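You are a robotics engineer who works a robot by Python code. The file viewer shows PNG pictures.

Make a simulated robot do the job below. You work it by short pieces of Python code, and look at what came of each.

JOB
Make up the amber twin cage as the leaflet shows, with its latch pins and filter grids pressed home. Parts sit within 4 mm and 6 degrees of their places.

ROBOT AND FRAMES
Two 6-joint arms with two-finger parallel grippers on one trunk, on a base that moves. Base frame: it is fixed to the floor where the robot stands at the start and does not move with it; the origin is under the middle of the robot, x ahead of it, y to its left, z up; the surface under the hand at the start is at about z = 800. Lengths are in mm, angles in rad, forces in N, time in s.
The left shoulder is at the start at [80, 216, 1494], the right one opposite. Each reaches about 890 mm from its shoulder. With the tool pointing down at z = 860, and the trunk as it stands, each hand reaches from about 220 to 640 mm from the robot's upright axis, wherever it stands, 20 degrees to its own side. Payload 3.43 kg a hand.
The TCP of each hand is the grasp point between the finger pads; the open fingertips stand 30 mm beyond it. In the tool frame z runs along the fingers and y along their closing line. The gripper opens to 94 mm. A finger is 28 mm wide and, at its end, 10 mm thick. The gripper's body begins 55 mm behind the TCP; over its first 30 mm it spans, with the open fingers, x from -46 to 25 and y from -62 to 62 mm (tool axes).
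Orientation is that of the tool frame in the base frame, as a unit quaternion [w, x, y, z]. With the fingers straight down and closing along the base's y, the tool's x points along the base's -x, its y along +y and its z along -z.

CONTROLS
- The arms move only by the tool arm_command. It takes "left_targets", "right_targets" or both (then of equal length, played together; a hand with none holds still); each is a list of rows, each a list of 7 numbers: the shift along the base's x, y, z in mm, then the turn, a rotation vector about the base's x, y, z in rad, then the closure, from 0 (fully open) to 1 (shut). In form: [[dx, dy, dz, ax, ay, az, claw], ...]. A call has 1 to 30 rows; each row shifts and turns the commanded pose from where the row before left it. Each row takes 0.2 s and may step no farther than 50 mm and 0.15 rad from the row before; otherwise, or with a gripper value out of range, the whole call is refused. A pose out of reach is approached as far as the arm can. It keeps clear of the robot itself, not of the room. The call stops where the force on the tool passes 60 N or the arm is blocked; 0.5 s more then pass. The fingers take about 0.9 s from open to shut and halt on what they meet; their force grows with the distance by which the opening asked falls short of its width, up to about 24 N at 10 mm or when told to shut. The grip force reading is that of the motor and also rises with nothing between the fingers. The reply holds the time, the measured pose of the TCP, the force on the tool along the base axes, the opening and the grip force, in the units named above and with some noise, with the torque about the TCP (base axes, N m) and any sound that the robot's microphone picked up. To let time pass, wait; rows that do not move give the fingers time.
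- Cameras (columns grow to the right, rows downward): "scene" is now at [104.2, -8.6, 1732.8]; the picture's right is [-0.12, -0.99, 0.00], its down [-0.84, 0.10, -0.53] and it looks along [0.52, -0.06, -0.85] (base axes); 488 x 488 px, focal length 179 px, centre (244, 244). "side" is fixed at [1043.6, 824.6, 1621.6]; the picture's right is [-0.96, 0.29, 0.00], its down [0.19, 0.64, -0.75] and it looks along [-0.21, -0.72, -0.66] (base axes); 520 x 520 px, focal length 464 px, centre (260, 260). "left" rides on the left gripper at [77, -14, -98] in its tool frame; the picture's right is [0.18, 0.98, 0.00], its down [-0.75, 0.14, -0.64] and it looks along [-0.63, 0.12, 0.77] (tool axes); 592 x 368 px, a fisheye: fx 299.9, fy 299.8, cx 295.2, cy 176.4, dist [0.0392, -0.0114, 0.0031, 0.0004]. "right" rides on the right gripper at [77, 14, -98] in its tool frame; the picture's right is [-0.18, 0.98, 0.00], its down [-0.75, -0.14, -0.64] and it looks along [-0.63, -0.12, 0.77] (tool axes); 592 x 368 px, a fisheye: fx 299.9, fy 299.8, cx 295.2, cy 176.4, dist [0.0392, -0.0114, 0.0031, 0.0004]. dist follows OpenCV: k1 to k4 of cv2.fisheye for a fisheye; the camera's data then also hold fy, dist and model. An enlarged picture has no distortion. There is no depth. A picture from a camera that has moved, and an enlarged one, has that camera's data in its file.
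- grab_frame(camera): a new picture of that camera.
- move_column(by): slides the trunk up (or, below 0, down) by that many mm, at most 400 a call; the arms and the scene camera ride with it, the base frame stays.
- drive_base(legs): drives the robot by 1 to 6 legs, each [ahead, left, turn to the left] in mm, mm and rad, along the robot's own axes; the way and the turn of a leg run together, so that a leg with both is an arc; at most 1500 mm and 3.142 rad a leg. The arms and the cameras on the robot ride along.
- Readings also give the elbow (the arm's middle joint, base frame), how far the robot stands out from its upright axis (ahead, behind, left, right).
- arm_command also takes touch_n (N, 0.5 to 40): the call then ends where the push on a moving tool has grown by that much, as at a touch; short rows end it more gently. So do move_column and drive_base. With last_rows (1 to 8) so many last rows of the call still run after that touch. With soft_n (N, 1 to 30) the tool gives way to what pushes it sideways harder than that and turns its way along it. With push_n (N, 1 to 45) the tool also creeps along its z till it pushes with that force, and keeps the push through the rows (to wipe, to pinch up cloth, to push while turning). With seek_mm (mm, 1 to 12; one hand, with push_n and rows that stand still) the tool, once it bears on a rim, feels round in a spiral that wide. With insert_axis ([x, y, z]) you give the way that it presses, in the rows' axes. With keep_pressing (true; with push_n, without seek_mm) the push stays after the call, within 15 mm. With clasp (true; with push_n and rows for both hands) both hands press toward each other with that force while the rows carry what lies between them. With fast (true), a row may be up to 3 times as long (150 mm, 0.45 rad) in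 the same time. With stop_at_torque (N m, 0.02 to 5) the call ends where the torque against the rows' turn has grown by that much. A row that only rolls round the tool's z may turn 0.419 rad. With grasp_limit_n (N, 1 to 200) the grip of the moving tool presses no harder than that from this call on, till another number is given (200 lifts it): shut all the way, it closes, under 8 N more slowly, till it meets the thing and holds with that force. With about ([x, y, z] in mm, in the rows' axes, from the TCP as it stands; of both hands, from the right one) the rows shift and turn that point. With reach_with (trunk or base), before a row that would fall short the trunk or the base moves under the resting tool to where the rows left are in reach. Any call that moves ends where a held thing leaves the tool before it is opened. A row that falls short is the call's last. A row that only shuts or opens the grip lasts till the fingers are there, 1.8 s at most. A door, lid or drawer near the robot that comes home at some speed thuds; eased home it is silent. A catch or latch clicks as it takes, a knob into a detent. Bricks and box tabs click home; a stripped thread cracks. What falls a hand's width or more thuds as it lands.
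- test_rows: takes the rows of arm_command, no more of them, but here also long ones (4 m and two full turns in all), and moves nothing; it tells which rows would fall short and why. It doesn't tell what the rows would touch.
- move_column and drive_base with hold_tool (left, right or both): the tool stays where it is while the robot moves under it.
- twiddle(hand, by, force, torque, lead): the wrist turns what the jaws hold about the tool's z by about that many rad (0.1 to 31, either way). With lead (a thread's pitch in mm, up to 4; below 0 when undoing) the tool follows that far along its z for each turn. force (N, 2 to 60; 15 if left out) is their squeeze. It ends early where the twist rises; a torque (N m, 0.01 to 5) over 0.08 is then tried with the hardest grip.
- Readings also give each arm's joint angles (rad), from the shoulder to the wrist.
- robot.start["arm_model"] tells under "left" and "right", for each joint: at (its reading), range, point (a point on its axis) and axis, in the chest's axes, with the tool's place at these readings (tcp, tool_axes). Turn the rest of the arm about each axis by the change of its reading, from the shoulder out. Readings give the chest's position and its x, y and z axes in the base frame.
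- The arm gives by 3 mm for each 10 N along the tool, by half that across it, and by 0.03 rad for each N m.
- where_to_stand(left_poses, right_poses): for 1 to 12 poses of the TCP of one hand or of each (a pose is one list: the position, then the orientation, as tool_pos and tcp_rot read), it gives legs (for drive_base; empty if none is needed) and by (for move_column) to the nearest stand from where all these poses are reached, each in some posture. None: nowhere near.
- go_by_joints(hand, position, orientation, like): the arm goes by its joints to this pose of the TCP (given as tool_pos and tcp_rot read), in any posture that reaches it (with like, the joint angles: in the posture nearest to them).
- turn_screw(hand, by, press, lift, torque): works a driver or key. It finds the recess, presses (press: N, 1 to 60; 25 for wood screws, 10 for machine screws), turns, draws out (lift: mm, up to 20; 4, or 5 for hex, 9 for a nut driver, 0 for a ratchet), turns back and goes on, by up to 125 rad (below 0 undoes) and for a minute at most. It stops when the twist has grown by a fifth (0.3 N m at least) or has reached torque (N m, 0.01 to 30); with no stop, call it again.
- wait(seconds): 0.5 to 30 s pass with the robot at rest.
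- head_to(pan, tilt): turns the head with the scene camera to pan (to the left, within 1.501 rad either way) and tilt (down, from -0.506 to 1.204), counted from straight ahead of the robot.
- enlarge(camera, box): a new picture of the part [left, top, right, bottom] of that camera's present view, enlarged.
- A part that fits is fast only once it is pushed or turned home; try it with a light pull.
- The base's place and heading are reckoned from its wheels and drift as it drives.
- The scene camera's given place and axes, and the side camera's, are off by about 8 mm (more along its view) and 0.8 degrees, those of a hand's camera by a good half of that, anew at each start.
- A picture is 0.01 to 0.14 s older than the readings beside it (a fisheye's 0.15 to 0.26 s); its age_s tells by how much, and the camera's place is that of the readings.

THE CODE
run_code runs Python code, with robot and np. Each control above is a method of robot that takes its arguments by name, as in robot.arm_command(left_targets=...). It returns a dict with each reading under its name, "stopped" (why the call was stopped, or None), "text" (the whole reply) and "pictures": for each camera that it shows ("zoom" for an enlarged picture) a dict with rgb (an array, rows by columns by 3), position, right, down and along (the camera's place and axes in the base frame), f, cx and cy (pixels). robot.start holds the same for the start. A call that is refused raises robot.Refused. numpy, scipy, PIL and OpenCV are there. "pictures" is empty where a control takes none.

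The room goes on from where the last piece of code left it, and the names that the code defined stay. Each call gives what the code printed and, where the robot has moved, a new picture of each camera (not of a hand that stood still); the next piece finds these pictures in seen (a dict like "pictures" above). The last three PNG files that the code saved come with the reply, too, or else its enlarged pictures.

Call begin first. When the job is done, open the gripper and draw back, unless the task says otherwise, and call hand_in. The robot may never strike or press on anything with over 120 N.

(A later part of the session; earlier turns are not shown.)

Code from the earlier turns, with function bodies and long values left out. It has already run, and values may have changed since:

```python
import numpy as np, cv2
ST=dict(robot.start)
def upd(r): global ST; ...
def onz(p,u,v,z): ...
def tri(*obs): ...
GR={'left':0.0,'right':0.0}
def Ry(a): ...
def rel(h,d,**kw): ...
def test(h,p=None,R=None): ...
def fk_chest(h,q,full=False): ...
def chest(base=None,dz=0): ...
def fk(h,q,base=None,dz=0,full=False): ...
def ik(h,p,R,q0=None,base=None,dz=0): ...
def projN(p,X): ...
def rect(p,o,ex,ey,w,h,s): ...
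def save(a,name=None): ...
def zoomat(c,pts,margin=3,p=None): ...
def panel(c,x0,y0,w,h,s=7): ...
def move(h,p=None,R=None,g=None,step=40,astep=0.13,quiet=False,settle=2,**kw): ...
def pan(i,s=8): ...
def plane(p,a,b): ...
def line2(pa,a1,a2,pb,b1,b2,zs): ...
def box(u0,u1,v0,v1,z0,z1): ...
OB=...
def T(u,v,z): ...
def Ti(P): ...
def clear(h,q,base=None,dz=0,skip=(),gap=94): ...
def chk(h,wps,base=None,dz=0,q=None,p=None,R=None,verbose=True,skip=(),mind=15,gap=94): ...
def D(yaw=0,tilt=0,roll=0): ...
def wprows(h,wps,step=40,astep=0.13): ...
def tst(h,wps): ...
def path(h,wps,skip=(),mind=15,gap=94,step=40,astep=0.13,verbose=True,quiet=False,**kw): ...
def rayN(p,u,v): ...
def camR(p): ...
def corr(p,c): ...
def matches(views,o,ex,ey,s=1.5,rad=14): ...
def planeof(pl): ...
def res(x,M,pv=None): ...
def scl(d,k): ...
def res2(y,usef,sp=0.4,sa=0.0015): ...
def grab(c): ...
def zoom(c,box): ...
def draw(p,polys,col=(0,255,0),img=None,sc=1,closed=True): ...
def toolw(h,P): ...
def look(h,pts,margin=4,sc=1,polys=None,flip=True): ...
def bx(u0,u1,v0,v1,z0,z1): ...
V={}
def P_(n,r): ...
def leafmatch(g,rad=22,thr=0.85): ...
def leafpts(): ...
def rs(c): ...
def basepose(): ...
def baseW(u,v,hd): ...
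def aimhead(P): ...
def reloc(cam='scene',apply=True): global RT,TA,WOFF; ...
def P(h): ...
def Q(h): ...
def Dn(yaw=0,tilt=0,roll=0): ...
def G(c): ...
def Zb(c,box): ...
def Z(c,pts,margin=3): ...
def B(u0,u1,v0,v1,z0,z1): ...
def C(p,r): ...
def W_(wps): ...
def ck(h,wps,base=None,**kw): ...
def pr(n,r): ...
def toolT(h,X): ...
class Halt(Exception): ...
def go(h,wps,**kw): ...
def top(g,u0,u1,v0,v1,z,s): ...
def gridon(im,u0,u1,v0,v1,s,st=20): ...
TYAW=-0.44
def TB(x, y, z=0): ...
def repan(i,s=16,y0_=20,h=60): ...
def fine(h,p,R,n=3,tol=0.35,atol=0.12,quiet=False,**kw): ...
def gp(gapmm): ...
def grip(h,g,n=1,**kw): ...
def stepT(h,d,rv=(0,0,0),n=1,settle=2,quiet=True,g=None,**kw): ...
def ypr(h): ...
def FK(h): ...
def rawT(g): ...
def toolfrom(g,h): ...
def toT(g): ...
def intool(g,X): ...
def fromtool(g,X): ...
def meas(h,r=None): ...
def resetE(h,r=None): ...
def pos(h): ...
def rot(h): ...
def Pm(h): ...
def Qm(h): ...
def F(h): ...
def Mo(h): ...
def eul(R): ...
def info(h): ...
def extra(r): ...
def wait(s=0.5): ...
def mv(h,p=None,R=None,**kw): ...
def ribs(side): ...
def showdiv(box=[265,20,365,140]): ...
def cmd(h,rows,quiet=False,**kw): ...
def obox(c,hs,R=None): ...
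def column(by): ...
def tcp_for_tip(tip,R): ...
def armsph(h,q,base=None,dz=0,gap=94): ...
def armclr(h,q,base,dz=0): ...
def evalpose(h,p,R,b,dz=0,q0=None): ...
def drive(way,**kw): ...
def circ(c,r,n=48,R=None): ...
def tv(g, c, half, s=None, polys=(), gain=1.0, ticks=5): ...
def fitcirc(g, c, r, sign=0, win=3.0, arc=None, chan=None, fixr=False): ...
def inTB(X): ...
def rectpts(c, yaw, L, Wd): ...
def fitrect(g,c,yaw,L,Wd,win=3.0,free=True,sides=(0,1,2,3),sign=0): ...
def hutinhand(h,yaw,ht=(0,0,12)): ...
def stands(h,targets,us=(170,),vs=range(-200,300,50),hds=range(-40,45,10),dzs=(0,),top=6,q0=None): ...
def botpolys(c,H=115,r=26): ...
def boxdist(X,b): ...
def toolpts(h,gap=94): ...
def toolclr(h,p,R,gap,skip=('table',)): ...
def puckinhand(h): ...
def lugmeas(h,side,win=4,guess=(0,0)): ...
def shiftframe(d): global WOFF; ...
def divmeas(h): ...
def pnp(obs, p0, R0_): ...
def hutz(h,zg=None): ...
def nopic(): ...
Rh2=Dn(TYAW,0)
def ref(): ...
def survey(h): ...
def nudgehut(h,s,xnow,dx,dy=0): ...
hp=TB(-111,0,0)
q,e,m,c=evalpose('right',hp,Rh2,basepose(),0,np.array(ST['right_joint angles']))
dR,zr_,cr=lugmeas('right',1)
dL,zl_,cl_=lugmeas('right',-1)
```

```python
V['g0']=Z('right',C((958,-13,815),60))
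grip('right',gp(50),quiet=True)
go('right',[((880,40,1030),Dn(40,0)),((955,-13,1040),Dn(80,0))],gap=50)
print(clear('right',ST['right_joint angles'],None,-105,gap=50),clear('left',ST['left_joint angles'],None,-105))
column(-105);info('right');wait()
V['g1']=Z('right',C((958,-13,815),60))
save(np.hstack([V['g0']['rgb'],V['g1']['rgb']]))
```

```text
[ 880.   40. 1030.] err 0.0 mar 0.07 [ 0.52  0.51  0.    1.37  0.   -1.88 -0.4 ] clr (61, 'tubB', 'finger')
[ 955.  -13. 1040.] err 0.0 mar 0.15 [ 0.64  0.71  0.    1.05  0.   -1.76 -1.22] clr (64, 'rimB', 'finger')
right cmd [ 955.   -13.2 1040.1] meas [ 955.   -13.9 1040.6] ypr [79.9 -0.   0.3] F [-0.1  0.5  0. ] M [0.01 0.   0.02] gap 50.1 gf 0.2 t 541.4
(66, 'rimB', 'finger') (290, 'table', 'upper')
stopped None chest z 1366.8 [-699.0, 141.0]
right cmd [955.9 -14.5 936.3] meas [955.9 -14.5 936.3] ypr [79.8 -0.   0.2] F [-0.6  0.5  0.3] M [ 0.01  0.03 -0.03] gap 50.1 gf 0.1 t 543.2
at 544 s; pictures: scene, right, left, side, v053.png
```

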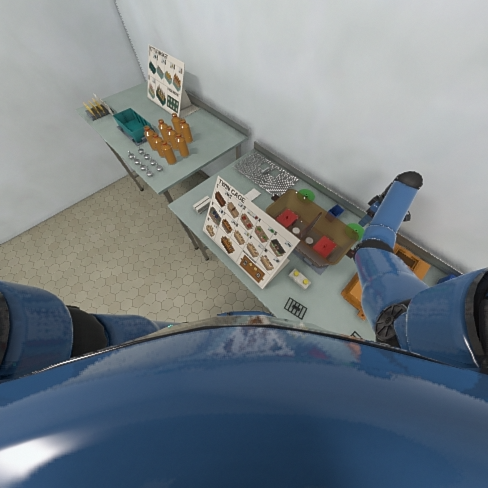

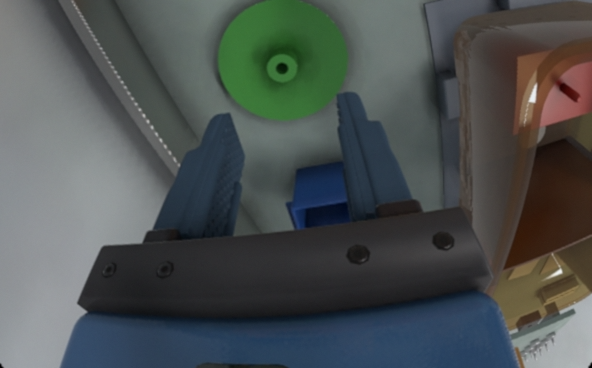

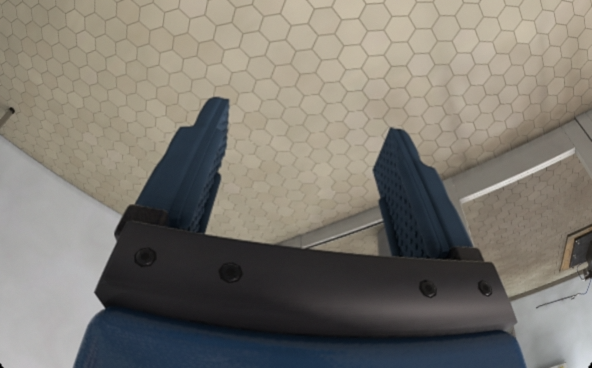

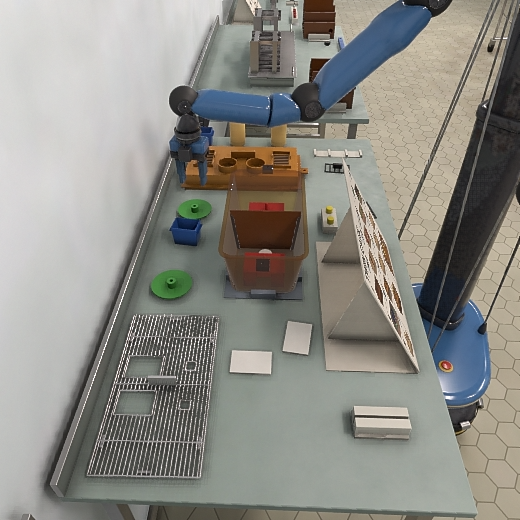

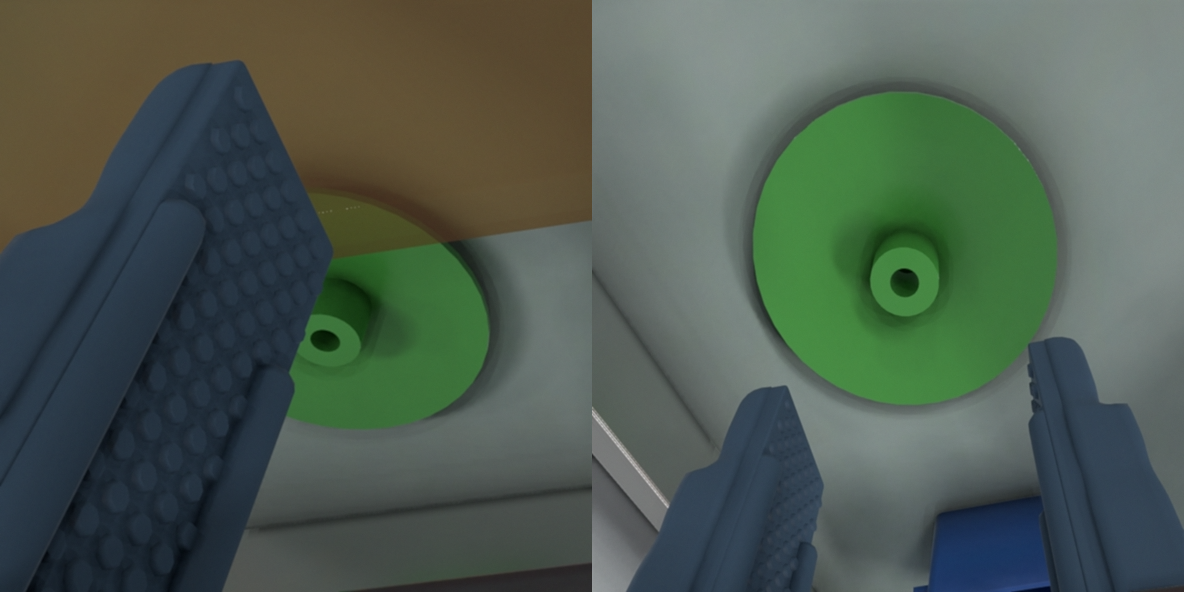

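```python
c=pr('hub top',tri((V['g0'],325,340),(V['g1'],312.5,282.5)))
for zt in(c[2],826):
    print(fitcirc(V['g1'],(c[0],c[1],zt),4.6,win=1.5),fitcirc(V['g1'],(c[0],c[1],zt),11,win=1.5))
for zt in(803,805,807): print(fitcirc(V['g1'],(c[0],c[1],zt),50,win=4))
# peg diameter from the hut picture
z=V['hr'];p_=fromtool(z,(0.5,-0.44,26.1));print('px per mm at peg',z['f']/((p_+[0,0,10]-z['position'])@z['along']))
save(cv2.resize(cv2.convertScaleAbs(z['rgb'][300:385,225:300],alpha=2),None,fx=6,fy=6,interpolation=cv2.INTER_CUBIC))
```

```text
hub top [960.8 -16.6 823.7] [0.5, 0.5]
(array([960.444, -16.724, 823.7  ]), np.float64(4.532102357043229), 1.0) (array([960.432, -16.774, 823.7  ]), np.float64(10.921736970023048), 0.9777777777777777)
(array([960.051, -17.491, 826.   ]), np.float64(4.49427406424073), 1.0) (array([960.023, -17.517, 826.   ]), np.float64(10.809244528559804), 0.9888888888888889)
(array([962.218, -13.462, 803.   ]), np.float64(52.06274526263252), 1.0)
(array([961.874, -14.101, 805.   ]), np.float64(51.61368970206555), 0.9888888888888889)
(array([961.543, -14.73 , 807.   ]), np.float64(51.15662355721154), 0.9888888888888889)
px per mm at peg 2.908845766584781
at 544 s; pictures: v054.png
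```

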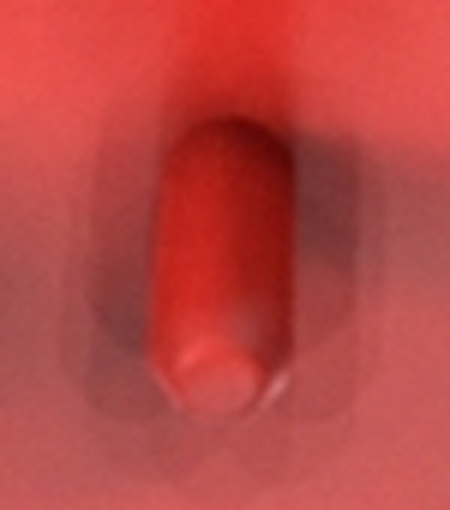

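```python
hub=np.array([960.4,-16.7,823.7]);Rg=Dn(80,0)
grip('right',gp(36),quiet=True)
print(ck('right',[((hub[0],hub[1],841),Rg)],gap=36,skip=('table',)),tst('right',W_([((hub[0],hub[1],838),Rg)])))
mv('right',(hub[0],hub[1],868),Rg,step=15,quiet=True);wait()
def hubrel(h,zt=None):
    # hub top relative to the TCP (table axes), from one picture
    z=Zb(h,[180,0,420,220]);p=z['tool'][0];zz=hub[2] if zt is None else p[2]-zt
    g0=np.r_[hub[:2] if zt is None else p[:2],zz]
    c,r_,q_=fitcirc(z,g0,4.5,win=3,fixr=True);c,r_,q_=fitcirc(z,c,4.5,win=1)
    c2,r2,q2=fitcirc(z,c-[0,0,10.2],50,win=3)
    print(' bore',(c-p).round(1),'r %.2f q %.2f'%(r_,q_),'rim',(c2-p).round(1),'r %.1f q %.2f'%(r2,q2),'gap',ST[h+'_finger_gap']);return c-p,z,c,c2
d,z,c,c2=hubrel('right')
r=mv('right',P('right')+[d[0],d[1],0]+[0,0,841-P('right')[2]],Rg,step=4,touch_n=2.5)
if r['stopped']: raise Halt()
wait();d,z,c,c2=hubrel('right')
grip('right',gp(25),quiet=True);grip('right',1.0,2);wait(1.0);d,z,c,c2=hubrel('right',17.3)
stepT('right',(0,0,8),n=4);wait();d,z,c,c2=hubrel('right',17.3);wait(3);d,z,c,c2=hubrel('right',17.3)
save(draw(z,[circ(c,4.5),circ(c,11),circ(c2,50)]))
```

```text
[960. -17. 841.] err 0.0 mar 0.35 [ 0.65  0.79  0.    0.61 -0.   -1.4  -1.23] clr (48, 'rimB', 'body')
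True True
 bore [  2.7   0.8 -43.9] r 4.59 q 1.00 rim [  2.8   0.8 -54.1] r 49.8 q 0.88 gap 36.1
right cmd [962.1 -15.5 840.8] meas [962.3 -14.7 840.5] ypr [80.2 -0.1 -0. ] F [ 0.2 -0.7  0. ] M [0.01 0.03 0.02] gap 36.1 gf 0.1 t 548.4
 bore [ -0.3  -0.4 -16.7] r 4.57 q 1.00 rim [ -0.3  -0.4 -26.9] r 49.5 q 0.83 gap 36.1
right cmd [962.1 -15.5 840.8] meas [962.7 -14.6 840.8] ypr [80.2 -0.  -0. ] F [ 0.2 -0.3 -0.5] M [-0.01  0.01  0.  ] gap 21.0 gf 23.8 t 550.2
 bore [  0.2  -0.  -17.3] r 4.58 q 1.00 rim [  0.2   0.  -27.5] r 49.9 q 0.83 gap 21.0
 bore [  0.1   0.  -17.3] r 4.59 q 1.00 rim [  0.2   0.1 -27.5] r 49.9 q 0.86 gap 21.0
 bore [  0.1  -0.  -17.3] r 4.60 q 1.00 rim [  0.2   0.  -27.5] r 49.9 q 0.85 gap 21.0
at 556 s; pictures: scene, right, side, v055.png
```

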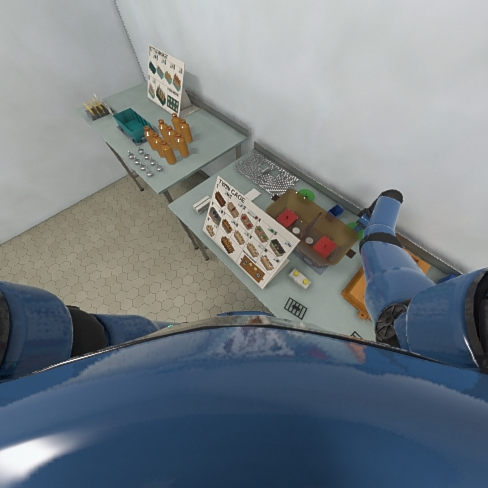

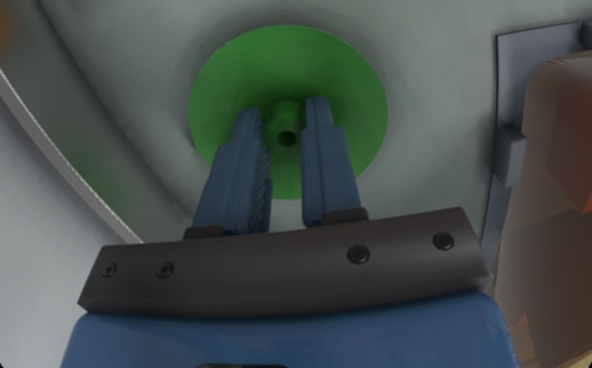

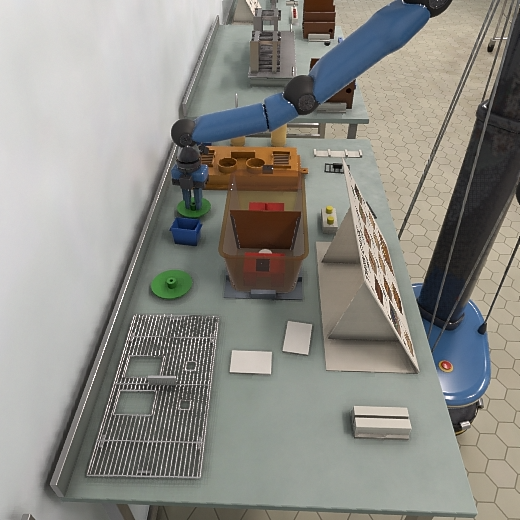

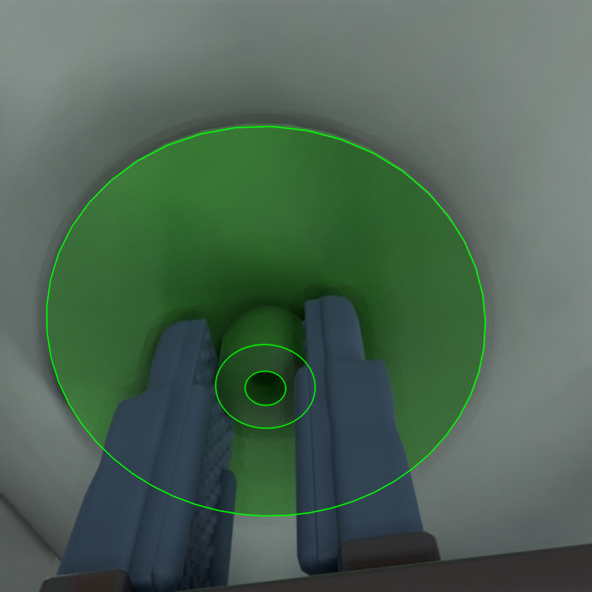

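```python
mv('right',(958,-15,915),Rg,step=12,quiet=True)
column(125)
go('right',[((880,20,1020),Dn(45,0)),((747.5,44,1005),Rh2)],gap=21,step=15,astep=0.07)
mv('right',(747.5,44,945),Rh2,step=12,quiet=True);wait();d,z,c,c2=hubrel('right',17.3)
def hutview(h,s):
    z=Zb(h,[150,-10 if False else 0,450,200]);c0=TB(110*s,0,-82)
    r=fitrect(z,c0,TYAW,100,69.7,win=4,free=False,sides=(1,2,3));print(' hut - tcp',(r[0]-z['tool'][0]).round(1),'q %.2f'%r[4],'inTB',inTB(r[0]).round(1));return z,r
z,r=hutview('right',1);save(draw(z,[rectpts(*r[:4]),circ(r[0]+[0,0,22],2.3)],sc=1.3))
```

```text
| heard: thud | stopped: the held thing left the tool; the commanded pose is now the measured one
stopped the held thing left the tool; the commanded pose is now the measured one chest z 1452.7 [-783.0, 57.0]
[ 880.   20. 1020.] err 0.0 mar 0.09 [ 0.56  0.5   0.    1.42  0.   -1.92 -0.53] clr (52, 'rimB', 'finger')
[ 748.   44. 1005.] err 5.8 mar 0.00 [ 0.41  0.16  0.    1.86  0.   -2.01  0.41] clr (43, 'tubB', 'finger')
NOT RUN
Traceback (most recent call last):
  File "code101", line 4, in <module>
    go('right',[((880,20,1020),Dn(45,0)),((747.5,44,1005),Rh2)],gap=21,step=15,astep=0.07)
    ~~^^^^^^^^^^^^^^^^^^^^^^^^^^^^^^^^^^^^^^^^^^^^^^^^^^^^^^^^^^^^^^^^^^^^^^^^^^^^^^^^^^^^
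  File "code35", line 4, in go
    if not path(h,W_(wps),**kw): raise Halt('go')
                                 ^^^^^^^^^^^^^^^^
Halt: go
at 560 s; pictures: scene, right, left, side
```

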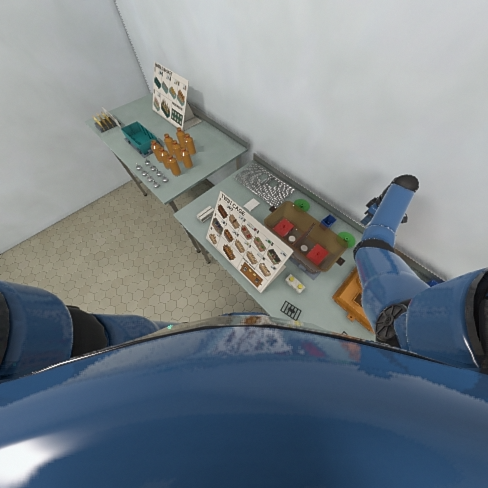

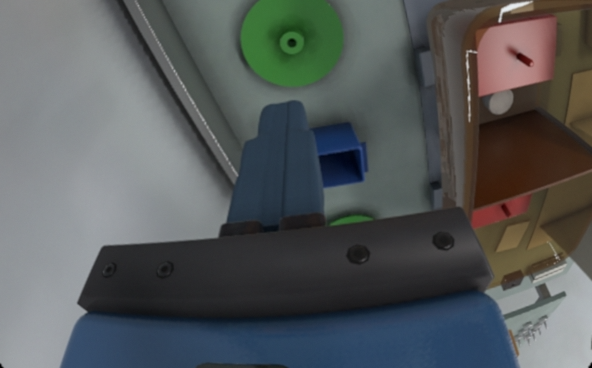

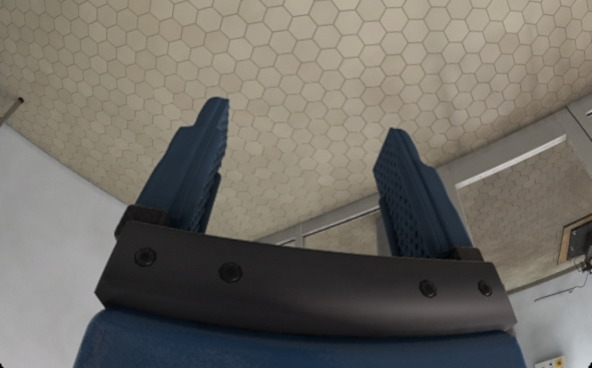

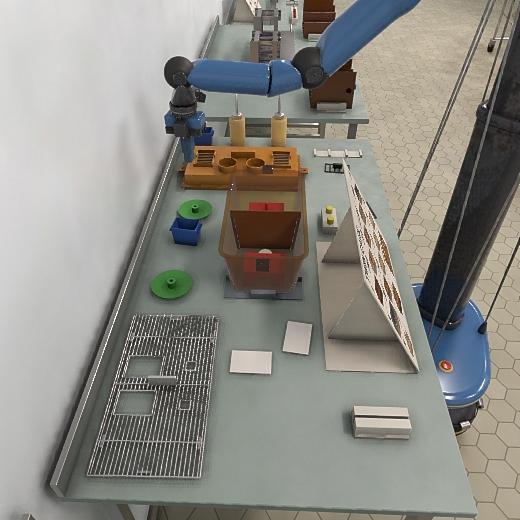

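```python
def column(by):
    r=upd(robot.move_column(by=float(by)));extra(r)
    for h in('left','right'): resetE(h)
    print('chest z',ST['chest position'][2],ST['trunk travel left (down, up)'])
    if r['stopped']: raise Halt('column')
    return r
info('right');g=G('right');hub=onz(g,291.5,43,823.7);print(hub)
grip('right',gp(36),quiet=True)
column(-86)
mv('right',(hub[0],hub[1],868),Rg,step=15,quiet=True);wait();d,z,c,c2=hubrel('right')
r=mv('right',P('right')+[d[0],d[1],0]+[0,0,840.3-P('right')[2]],Rg,step=4,touch_n=2.5)
if r['stopped']: raise Halt()
wait();d,z,c,c2=hubrel('right')
grip('right',gp(25),quiet=True);grip('right',1.0,2);wait(1.0);d,z,c,c2=hubrel('right',16.8)
stepT('right',(0,0,8),n=4);wait();d,z,c,c2=hubrel('right',16.8)
save(draw(z,[circ(c,4.5),circ(c,11),circ(c2,50)]))
```

```text
right cmd [ 959.9  -13.5 1006.3] meas [ 959.9  -13.5 1006.3] ypr [80.2 -0.  -0.1] F [ 1.6 -0.4  0.5] M [0.02 0.01 0.03] gap 0.0 gf 18.3 t 559.6
[960.619 -13.999 823.7  ]
chest z 1366.1 [-697.0, 143.0]
 bore [  1.5  -0.1 -45.1] r 4.61 q 1.00 rim [  1.6  -0.1 -55.3] r 50.0 q 0.93 gap 35.9
right cmd [961.  -13.7 840. ] meas [961.7 -14.  839.5] ypr [80.3 -0.   0.1] F [-0.4 -0.1 -0.4] M [ 0.01 -0.05  0.  ] gap 35.9 gf 0.1 t 566.0
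 bore [ -2.2  -0.3 -15.8] r 4.59 q 1.00 rim [ -2.2  -0.2 -26. ] r 49.7 q 0.81 gap 35.9
right cmd [961.  -13.7 840. ] meas [960.7 -13.2 839.6] ypr [79.8  0.  -0. ] F [-0.2 -0.7  0.4] M [-0.02 -0.01 -0.01] gap 19.5 gf 24.2 t 568.1
 bore [  0.1  -0.3 -16.8] r 4.59 q 1.00 rim [  0.2  -0.2 -27. ] r 50.0 q 0.83 gap 19.5
 bore [  0.1  -0.3 -16.8] r 4.60 q 1.00 rim [  0.2  -0.2 -27. ] r 50.0 q 0.85 gap 19.5
at 571 s; pictures: scene, right, left, side, v056.png
```

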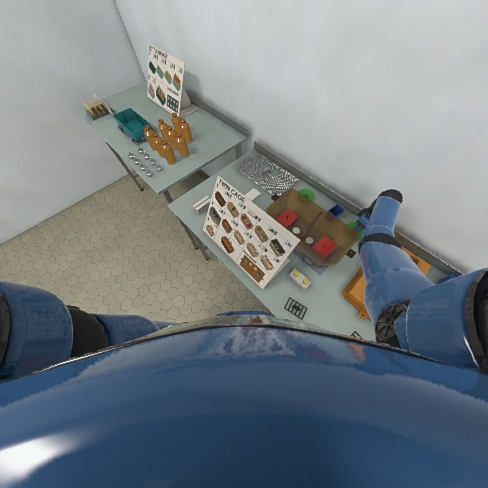

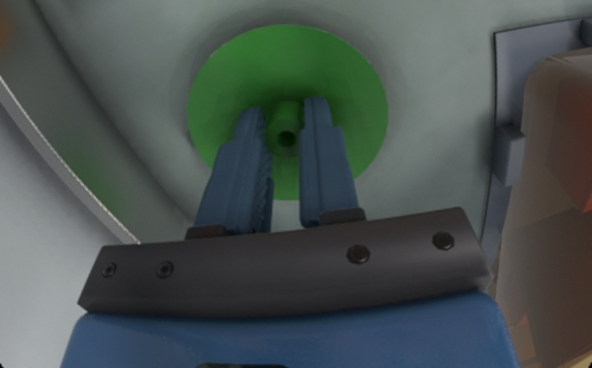

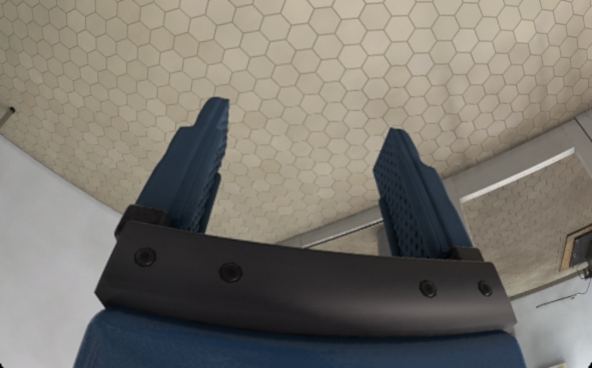

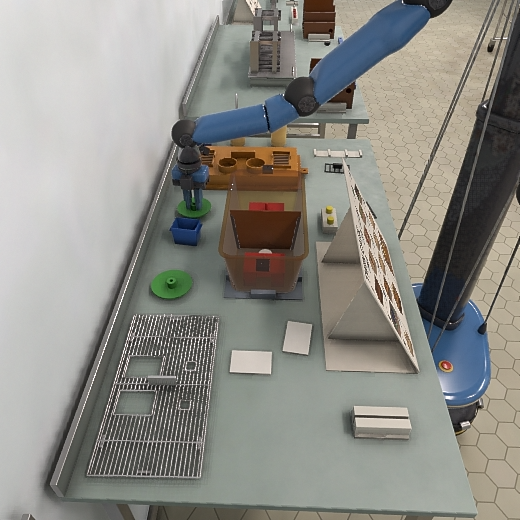

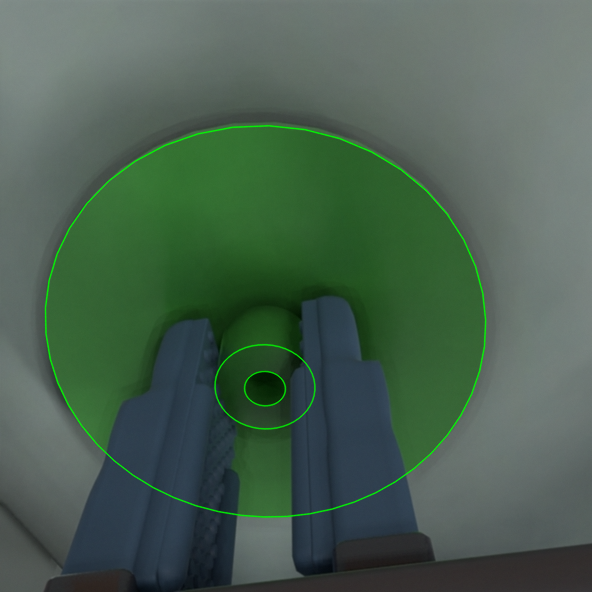

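```python
g_=GR['right']
cmd('right',([[0,0,20,0,0,0,g_],[0,0,0,0,0,0,g_],[0,0,-20,0,0,0,g_],[0,0,0,0,0,0,g_]])*4+[[0,0,0,0,0,0,g_]]*2,quiet=True);wait();hubrel('right',16.8)
for i in range(2):
    r=stepT('right',(0,0,25),n=3)
    if r['stopped']: raise Halt()
    wait();hubrel('right',16.8)
for i in range(4):
    column(35);wait();d,z,c,c2=hubrel('right',16.8)
info('right');nopic()
```

```text
bore [  0.1  -0.2 -16.8] r 4.59 q 1.00 rim [  0.1  -0.2 -27. ] r 50.0 q 0.85 gap 19.5
 bore [  0.2  -0.2 -16.8] r 4.60 q 1.00 rim [  0.2  -0.1 -27. ] r 50.0 q 0.97 gap 19.5
 bore [  0.1  -0.2 -16.8] r 4.60 q 1.00 rim [  0.2  -0.1 -27. ] r 50.0 q 0.89 gap 19.5
chest z 1398.4 [-732.0, 108.0]
 bore [ -1.5  -0.9 -16.8] r 4.45 q 0.97 rim [ -1.4  -3.5 -27. ] r 47.5 q 0.86 gap 19.5
chest z 1433.2 [-767.0, 73.0]
 bore [ -0.2   2.2 -16.8] r 4.41 q 0.98 rim [ -1.4  -3.6 -27. ] r 47.5 q 0.76 gap 19.5
chest z 1467.8 [-802.0, 38.0]
 bore [ -1.3  -0.5 -16.8] r 4.40 q 0.99 rim [ -1.4  -3.7 -27. ] r 47.5 q 0.84 gap 19.5
chest z 1502.6 [-837.0, 3.0]
 bore [ -1.4  -0.7 -16.8] r 4.33 q 0.96 rim [ -1.4  -3.7 -27. ] r 47.5 q 0.84 gap 19.5
right cmd [ 962.1  -12.5 1037.8] meas [ 962.1  -12.5 1037.8] ypr [79.9  0.1 -0. ] F [ 0.8 -0.3 -1.1] M [0.02 0.04 0.01] gap 19.5 gf 24.1 t 584.7
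at 585 s; pictures: scene, right, left, side, v057.png
```

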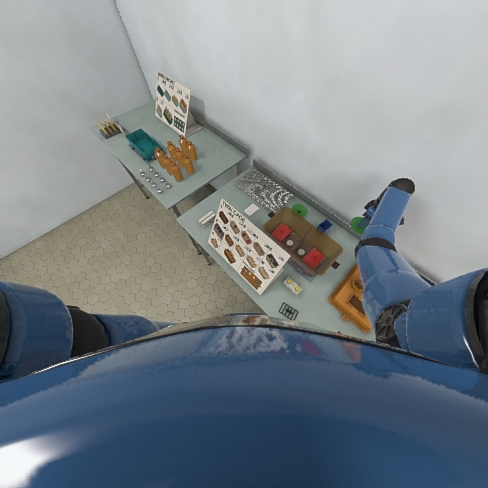

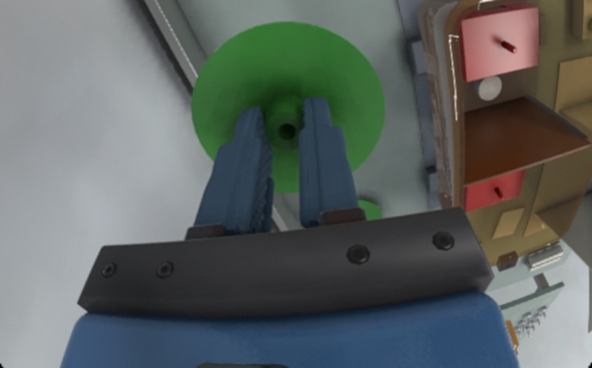

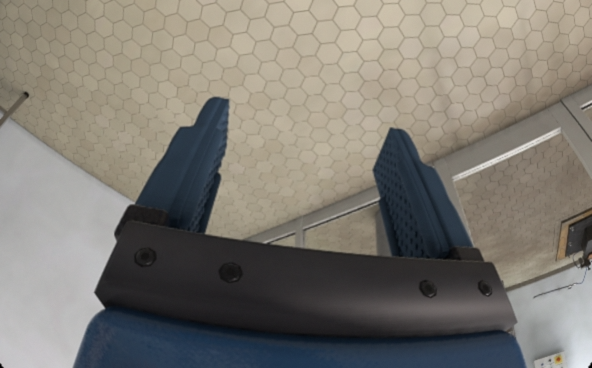

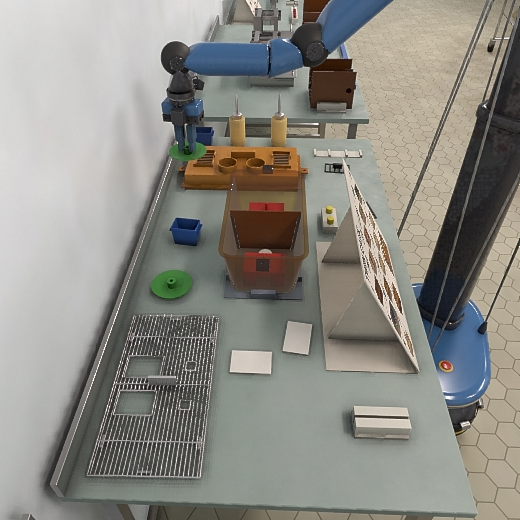

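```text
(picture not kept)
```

```python
def wheelpose(h):
    z=Zb(h,[170,0,430,220]);p=z['tool'][0];best=None
    for zt in np.arange(14,29,2.):
        c2,r2,q2=fitcirc(z,p-[0,0,zt+10.2],50,win=2,fixr=True)
        if best is None or q2>best[0]: best=(q2,zt,c2)
    c2,r2,q2=fitcirc(z,best[2],50,win=1.5);o=z['position'];c2=o+(c2-o)*50/r2;zt=p[2]-c2[2]-10.2
    c,r_,q_=fitcirc(z,c2+[0,0,10.2],4.55,win=1.2,fixr=True);c3,r3,q3=fitcirc(z,c,11,win=1.0,fixr=True)
    print(' rim',(c2-p).round(1),'q %.2f'%q2,'bore',(c-p).round(1),'q %.2f'%q_,'hub',(c3-p).round(1),'gap',ST[h+'_finger_gap']);return z,c,c2
z,c,c2=wheelpose('right');im=draw(z,[circ(c,4.5),circ(c,11),circ(c2,50)])
go('right',[((880,20,1015),Dn(45,0)),((747.5,44,1005),Rh2)],gap=21,step=15,astep=0.07)
mv('right',(747.5,44,950),Rh2,step=12,quiet=True);wait();z,c,c2=wheelpose('right')
def hutview(h,s):
    z=Zb(h,[150,0,450,200]);c0=TB(110*s,0,-82)
    r=fitrect(z,c0,TYAW,100,69.7,win=4,free=False,sides=(1,2,3));print(' hut - tcp',(r[0]-z['tool'][0]).round(1),'q %.2f'%r[4],'inTB',inTB(r[0]).round(1));return z,r
z,r=hutview('right',1);save(np.hstack([im,draw(z,[rectpts(*r[:4]),circ(r[0]+[0,0,22],2.3)])]))
```

```text
rim [  0.2  -0.1 -33.7] q 0.86 bore [  0.2  -0.1 -23.5] q 1.00 hub [  0.2  -0.1 -23.5] gap 19.5
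[ 880.   20. 1015.] err 0.0 mar 0.25 [ 0.55  0.48  0.    1.28 -0.   -1.76 -0.52] clr (47, 'rimB', 'finger')
[ 748.   44. 1005.] err 0.0 mar 0.13 [ 0.41  0.14  0.    1.74 -0.   -1.88  0.41] clr (41, 'tubB', 'finger')
right cmd [ 747.9   43.6 1006.1] meas [ 748.3   43.2 1007.2] ypr [-0.5  0.1  0. ] F [ 0.1 -0.3 -0.4] M [-0.01  0.04  0.04] gap 19.5 gf 24.3 t 589.5
 rim [ -0.4   0.  -33.4] q 0.99 bore [ -0.2  -0.1 -23.2] q 1.00 hub [ -0.3   0.  -23.2] gap 19.5
 hut - tcp [  0.9   1.2 -91.7] q 0.64 inTB [109.6   1.  -82. ]
at 592 s; pictures: scene, right, side, v058.png
```

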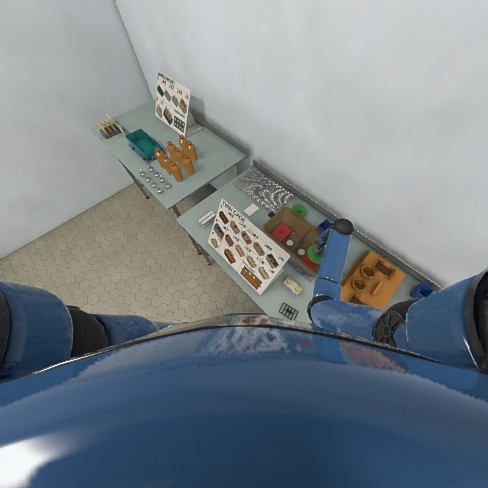

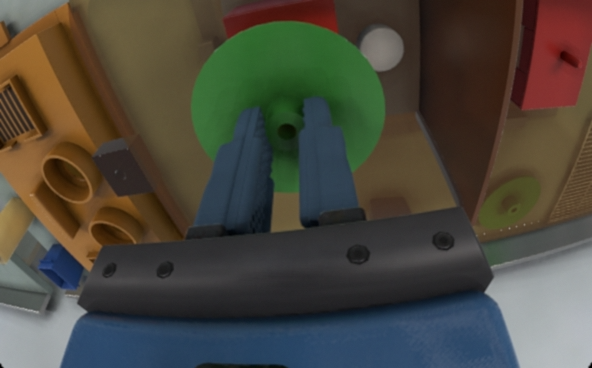

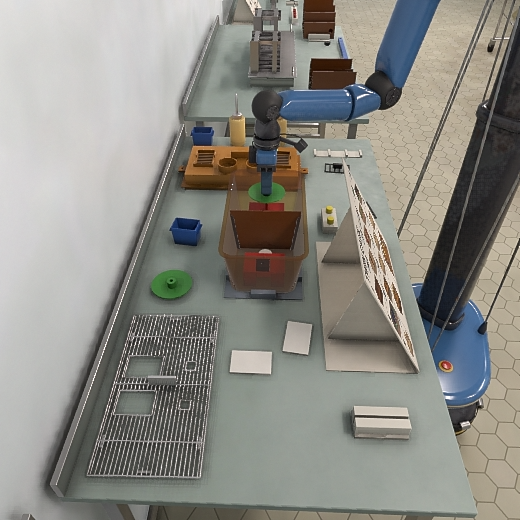

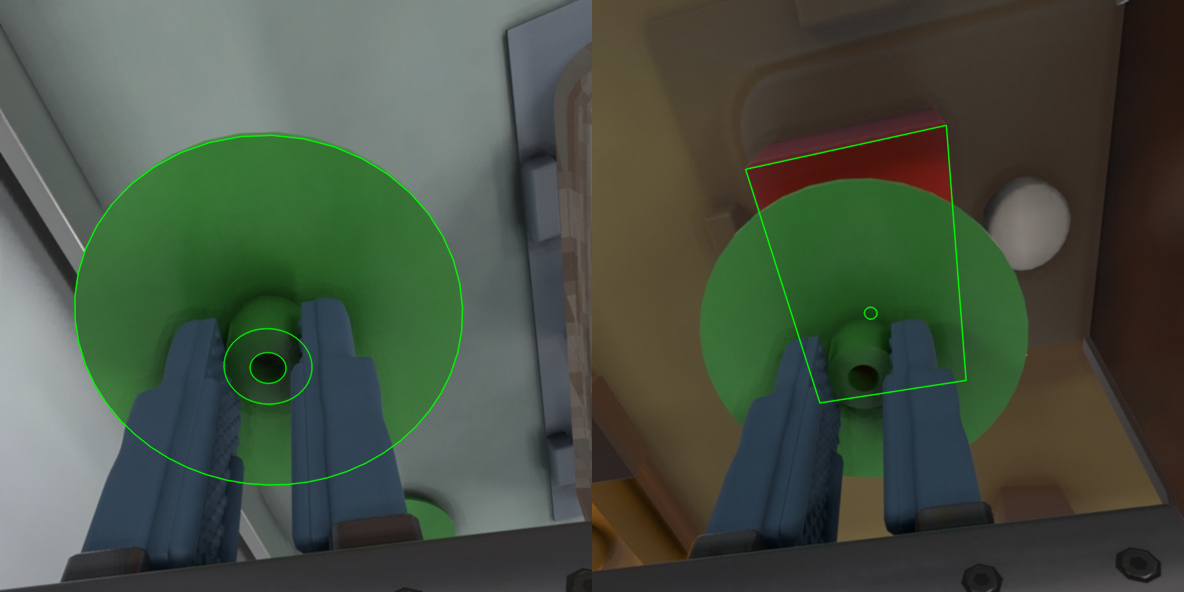

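```python
stepT('right',(0.2,1.2,930-P('right')[2]),n=4)
for i in range(3):
    wait();z,r=hutview('right',1);e=(r[0]-z['tool'][0])[:2]-[0.6,0]-[-0.2,-0.1]
    if np.abs(e).max()<0.6: break
    stepT('right',(e[0]*0.9,e[1]*0.9,0))
r=stepT('right',(0,0,-31),n=16,touch_n=2.0,quiet=False)
wait();z,r=hutview('right',1);save(draw(z,[rectpts(*r[:4])]))
```

```text
hut - tcp [  1.9  -0.1 -72.8] q 0.60 inTB [109.5   1.6 -82. ]
 hut - tcp [ -0.5  -0.1 -71.4] q 0.61 inTB [109.1   0.2 -82. ]
 hut - tcp [  1.3   0.4 -73.9] q 0.54 inTB [110.3   1.2 -82. ]
STOPPED: touch row 17/18
right cmd [748.8  45.5 901.8] meas [748.8  46.8 901.8] ypr [-0.5  0.1  0. ] F [0.2 0.1 0.9] M [ 0.01 -0.01  0.01] gap 19.5 gf 23.6 t 600.4
 hut - tcp [  1.4  -1.3 -44.9] q 0.39 inTB [109.9   2.6 -82. ]
at 601 s; pictures: scene, right, side, v059.png
```

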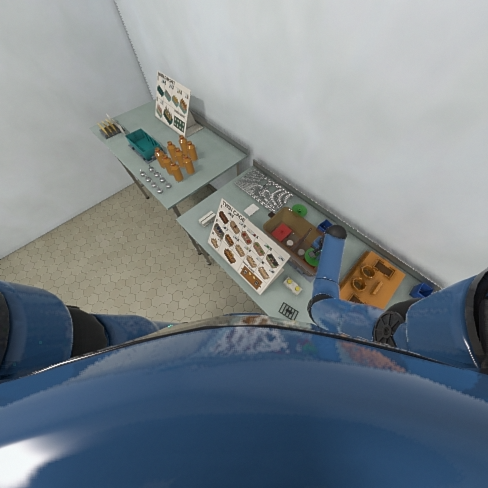

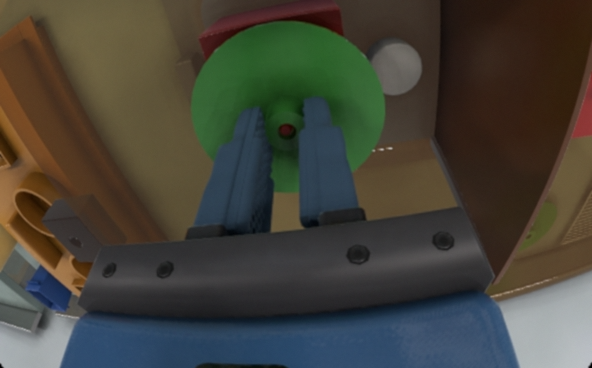

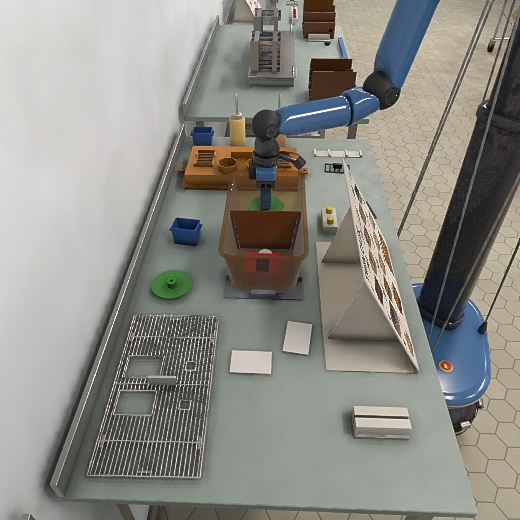

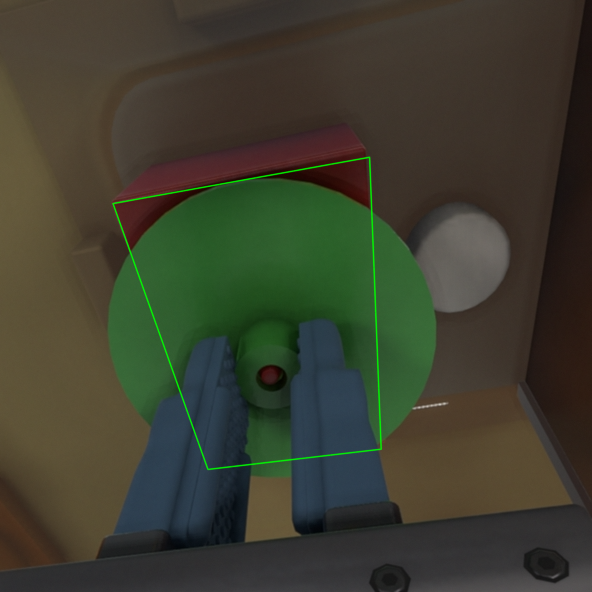

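```python
grip('right',gp(36));stepT('right',(0,0,40),n=4);grip('right',0.0,quiet=True)
OB['wheelR']=('c',TB(110,0,0),50,857,871);OB['hubR']=('c',TB(110,0,0),11,857,880)
go('right',[((748,45,1010),Rh2),((790,140,1040),Dn(0,0))],verbose=False);wait()
def survey2(h,wheels=(1,)):
    dR,zr_,cr=lugmeas(h,1);dL,zl_,cl_=lugmeas(h,-1);c0=(dR+dL)/2;c0[2]=0
    z=Z(h,[TB(x,y,zz) for x in(-165,165) for y in(-60,60) for zz in(-110,-70)]);out=[]
    for s in(-1,1):
        if s in wheels:
            c,r_,q_=fitcirc(z,TB(110*s,0,-69.5),50,win=4);out.append(('wheel',inTB(c-c0)[:2].round(1),round(r_,1),round(q_,1)))
        else:
            r=fitrect(z,TB(110*s,0,-82),TYAW,100,69.7,free=True,win=4);out.append(('hut',inTB(r[0]-c0)[:2].round(1),np.round(r[1:],1)))
        c,r_,q_=fitcirc(z,TB(40*s,0,-112.5),17.6);out.append(('puck',inTB(c-c0)[:2].round(1)))
    print(out);a_=(660,840,-20,330);save(gridon(top(z,*a_,856.7,2.5),*a_,2.5));return z
z=survey2('right')
o=stands('left',[((973,302,840),Dn(0,0))],vs=range(100,400,50),hds=(-35,-45,-55),dzs=(-120,-160),top=5)
o=stands('right',[((973,302,840),Dn(0,0))],vs=range(100,400,50),hds=(45,55,65),dzs=(-120,-160,-200),top=5)
```

```text
right cmd [748.8  45.5 901.8] meas [748.8  46.9 901.5] ypr [-0.5  0.1  0. ] F [-0.6  0.7  0.5] M [-0.01  0.02  0.01] gap 35.7 gf 0.1 t 601.6
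[ 748.   45. 1010.] err 0.0 mar 0.12 [ 0.41  0.14  0.    1.75  0.   -1.89  0.42] clr (13, 'tubR', 'finger')
[ 790.  140. 1040.] err 0.0 mar 0.11 [ 0.26  0.38  0.    1.5   0.   -1.89  0.55] clr (59, 'tubR', 'finger')
NOT RUN
Traceback (most recent call last):
  File "code106", line 4, in <module>
    go('right',[((748,45,1010),Rh2),((790,140,1040),Dn(0,0))],verbose=False);wait()
    ~~^^^^^^^^^^^^^^^^^^^^^^^^^^^^^^^^^^^^^^^^^^^^^^^^^^^^^^^^^^^^^^^^^^^^^^
  File "code35", line 4, in go
    if not path(h,W_(wps),**kw): raise Halt('go')
                                 ^^^^^^^^^^^^^^^^
Halt: go
at 604 s; pictures: scene, right, side
```

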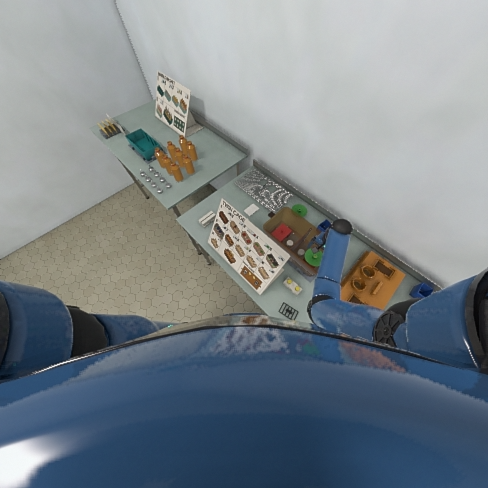

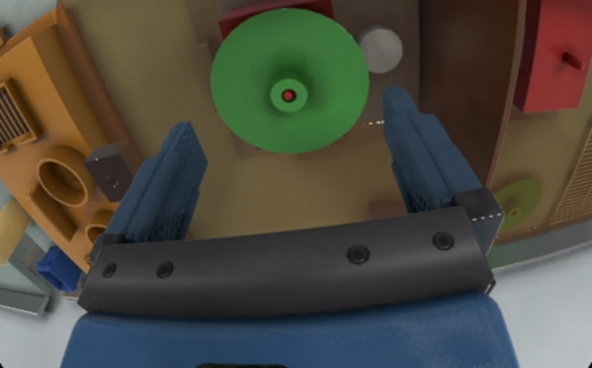

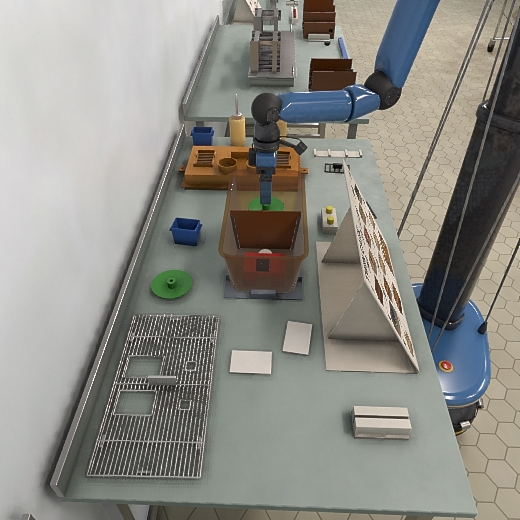

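```python
go('right',[((748,50,1010),Rh2),((790,140,1040),Dn(0,0))],verbose=False,mind=10);wait()
def survey2(h,wheels=(1,)):
    dR,zr_,cr=lugmeas(h,1);dL,zl_,cl_=lugmeas(h,-1);c0=(dR+dL)/2;c0[2]=0
    z=Z(h,[TB(x,y,zz) for x in(-165,165) for y in(-60,60) for zz in(-110,-70)]);out=[]
    for s in(-1,1):
        if s in wheels:
            c,r_,q_=fitcirc(z,TB(110*s,0,-69.5),50,win=4);out.append(('wheel',inTB(c-c0)[:2].round(1),round(r_,1),round(q_,1)))
        else:
            r=fitrect(z,TB(110*s,0,-82),TYAW,100,69.7,free=True,win=4);out.append(('hut',inTB(r[0]-c0)[:2].round(1),np.round(r[1:],1)))
        c,r_,q_=fitcirc(z,TB(40*s,0,-112.5),17.6);out.append(('puck',inTB(c-c0)[:2].round(1)))
    print(out);a_=(660,840,-20,330);save(gridon(top(z,*a_,856.7,2.5),*a_,2.5));return z
z=survey2('right')
o=stands('left',[((973,302,840),Dn(0,0))],vs=range(100,400,50),hds=(-35,-45,-55),dzs=(-120,-160),top=5)
o=stands('right',[((973,302,840),Dn(0,0))],vs=range(100,400,50),hds=(45,55,65),dzs=(-120,-160,-200),top=5)
```

```text
right cmd [ 790.1  139.5 1040.7] meas [ 790.3  137.9 1042.8] ypr [-0.   0.1 -0.1] F [ 0.2 -0.  -0.2] M [ 0.   -0.01 -0.01] gap 93.9 gf 0.0 t 605.9
lug 1 offset [-0.71  0.03] r 3.43 q 1.00
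lug -1 offset [0.31 0.11] r 3.40 q 1.00
[('hut', array([-111.4,   -0.5]), array([ -0.8, 100.5,  70.2,   0.9])), ('puck', array([-40.2,  -1.1])), ('wheel', array([108.7,   0.9]), np.float64(50.3), 1.0), ('puck', array([39.8,  0.2]))]
(70, 170, 200, -55, -120, ['0.54/70'])
(70, 170, 250, -55, -120, ['0.56/70'])
(70, 170, 300, -55, -120, ['0.52/70'])
(66, 170, 150, -55, -120, ['0.44/70'])
(59, 170, 350, -45, -160, ['0.39/70'])
(70, 170, 200, 65, -120, ['0.47/70'])
(70, 170, 250, 65, -120, ['0.59/70'])
(70, 170, 300, 55, -120, ['0.51/70'])
(70, 170, 350, 55, -120, ['0.56/70'])
(66, 170, 350, 65, -120, ['0.61/66'])
at 606 s; pictures: scene, right, side, v060.png
```

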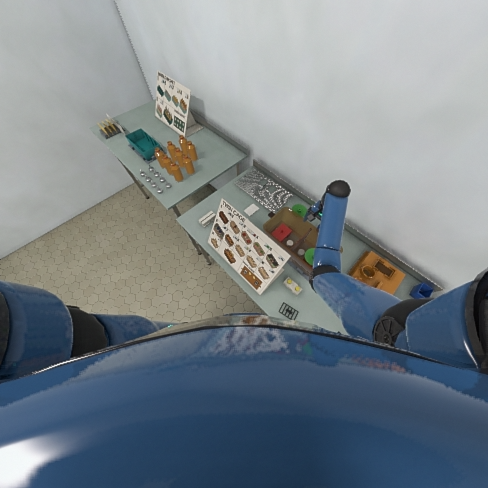

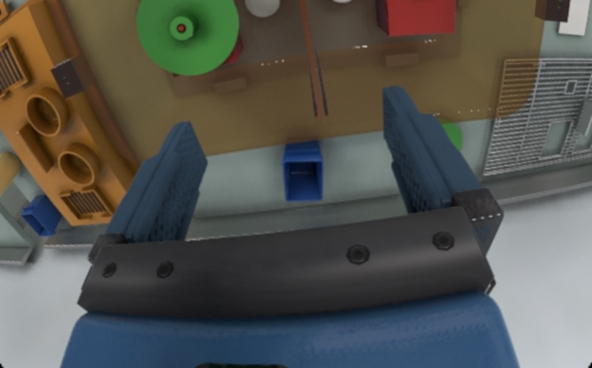

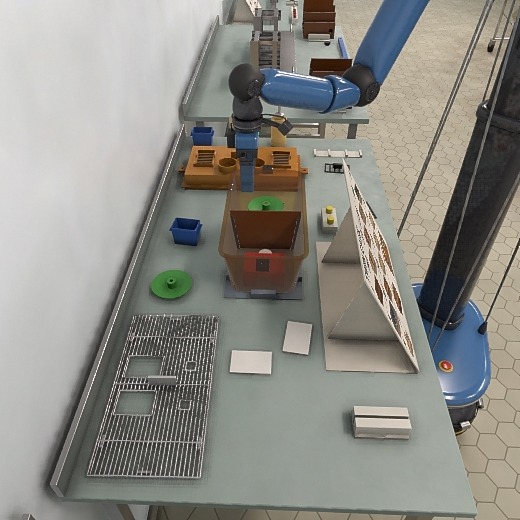

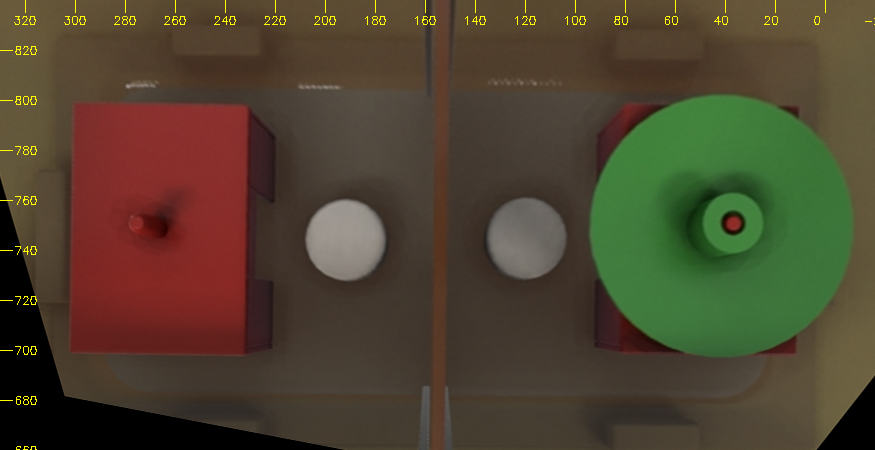

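```python
grip('right',gp(36),quiet=True)
go('right',[((900,0,1050),Dn(40,0)),((950,-150,1050),Dn(70,0))],gap=36,verbose=False)
b=basepose();drive([(b[0],b[1],58),(167,280,58)]);z=reloc();info('right')
```

```text
right cmd [ 950.2 -150.  1049.8] meas [ 950.8 -150.2 1049. ] ypr [70.   0.   0.3] F [ 0.9 -0.6  0.2] M [ 0.02 -0.    0.01] gap 36.2 gf 0.1 t 610.8
legs [[0.0, 0.0, 0.2], [256.22, 160.67, 0.0]] clear (61, 'wall', 'finger', 'right')
stopped: None base [162.2 279.9  57.7]
reloc n 38 shift [-2.7  0.8] deg 0.12 res 0.04
base [167.9 277.5  57.5]
right cmd [ 957.7  309.6 1050.6] meas [ 957.7  309.6 1050.6] ypr [81.1  0.1  0.2] F [0.7 0.5 0.2] M [-0.   -0.03  0.02] gap 36.2 gf 0.1 t 616.1
at 616 s; pictures: scene, right, left, side, 1194_zoom.png
```

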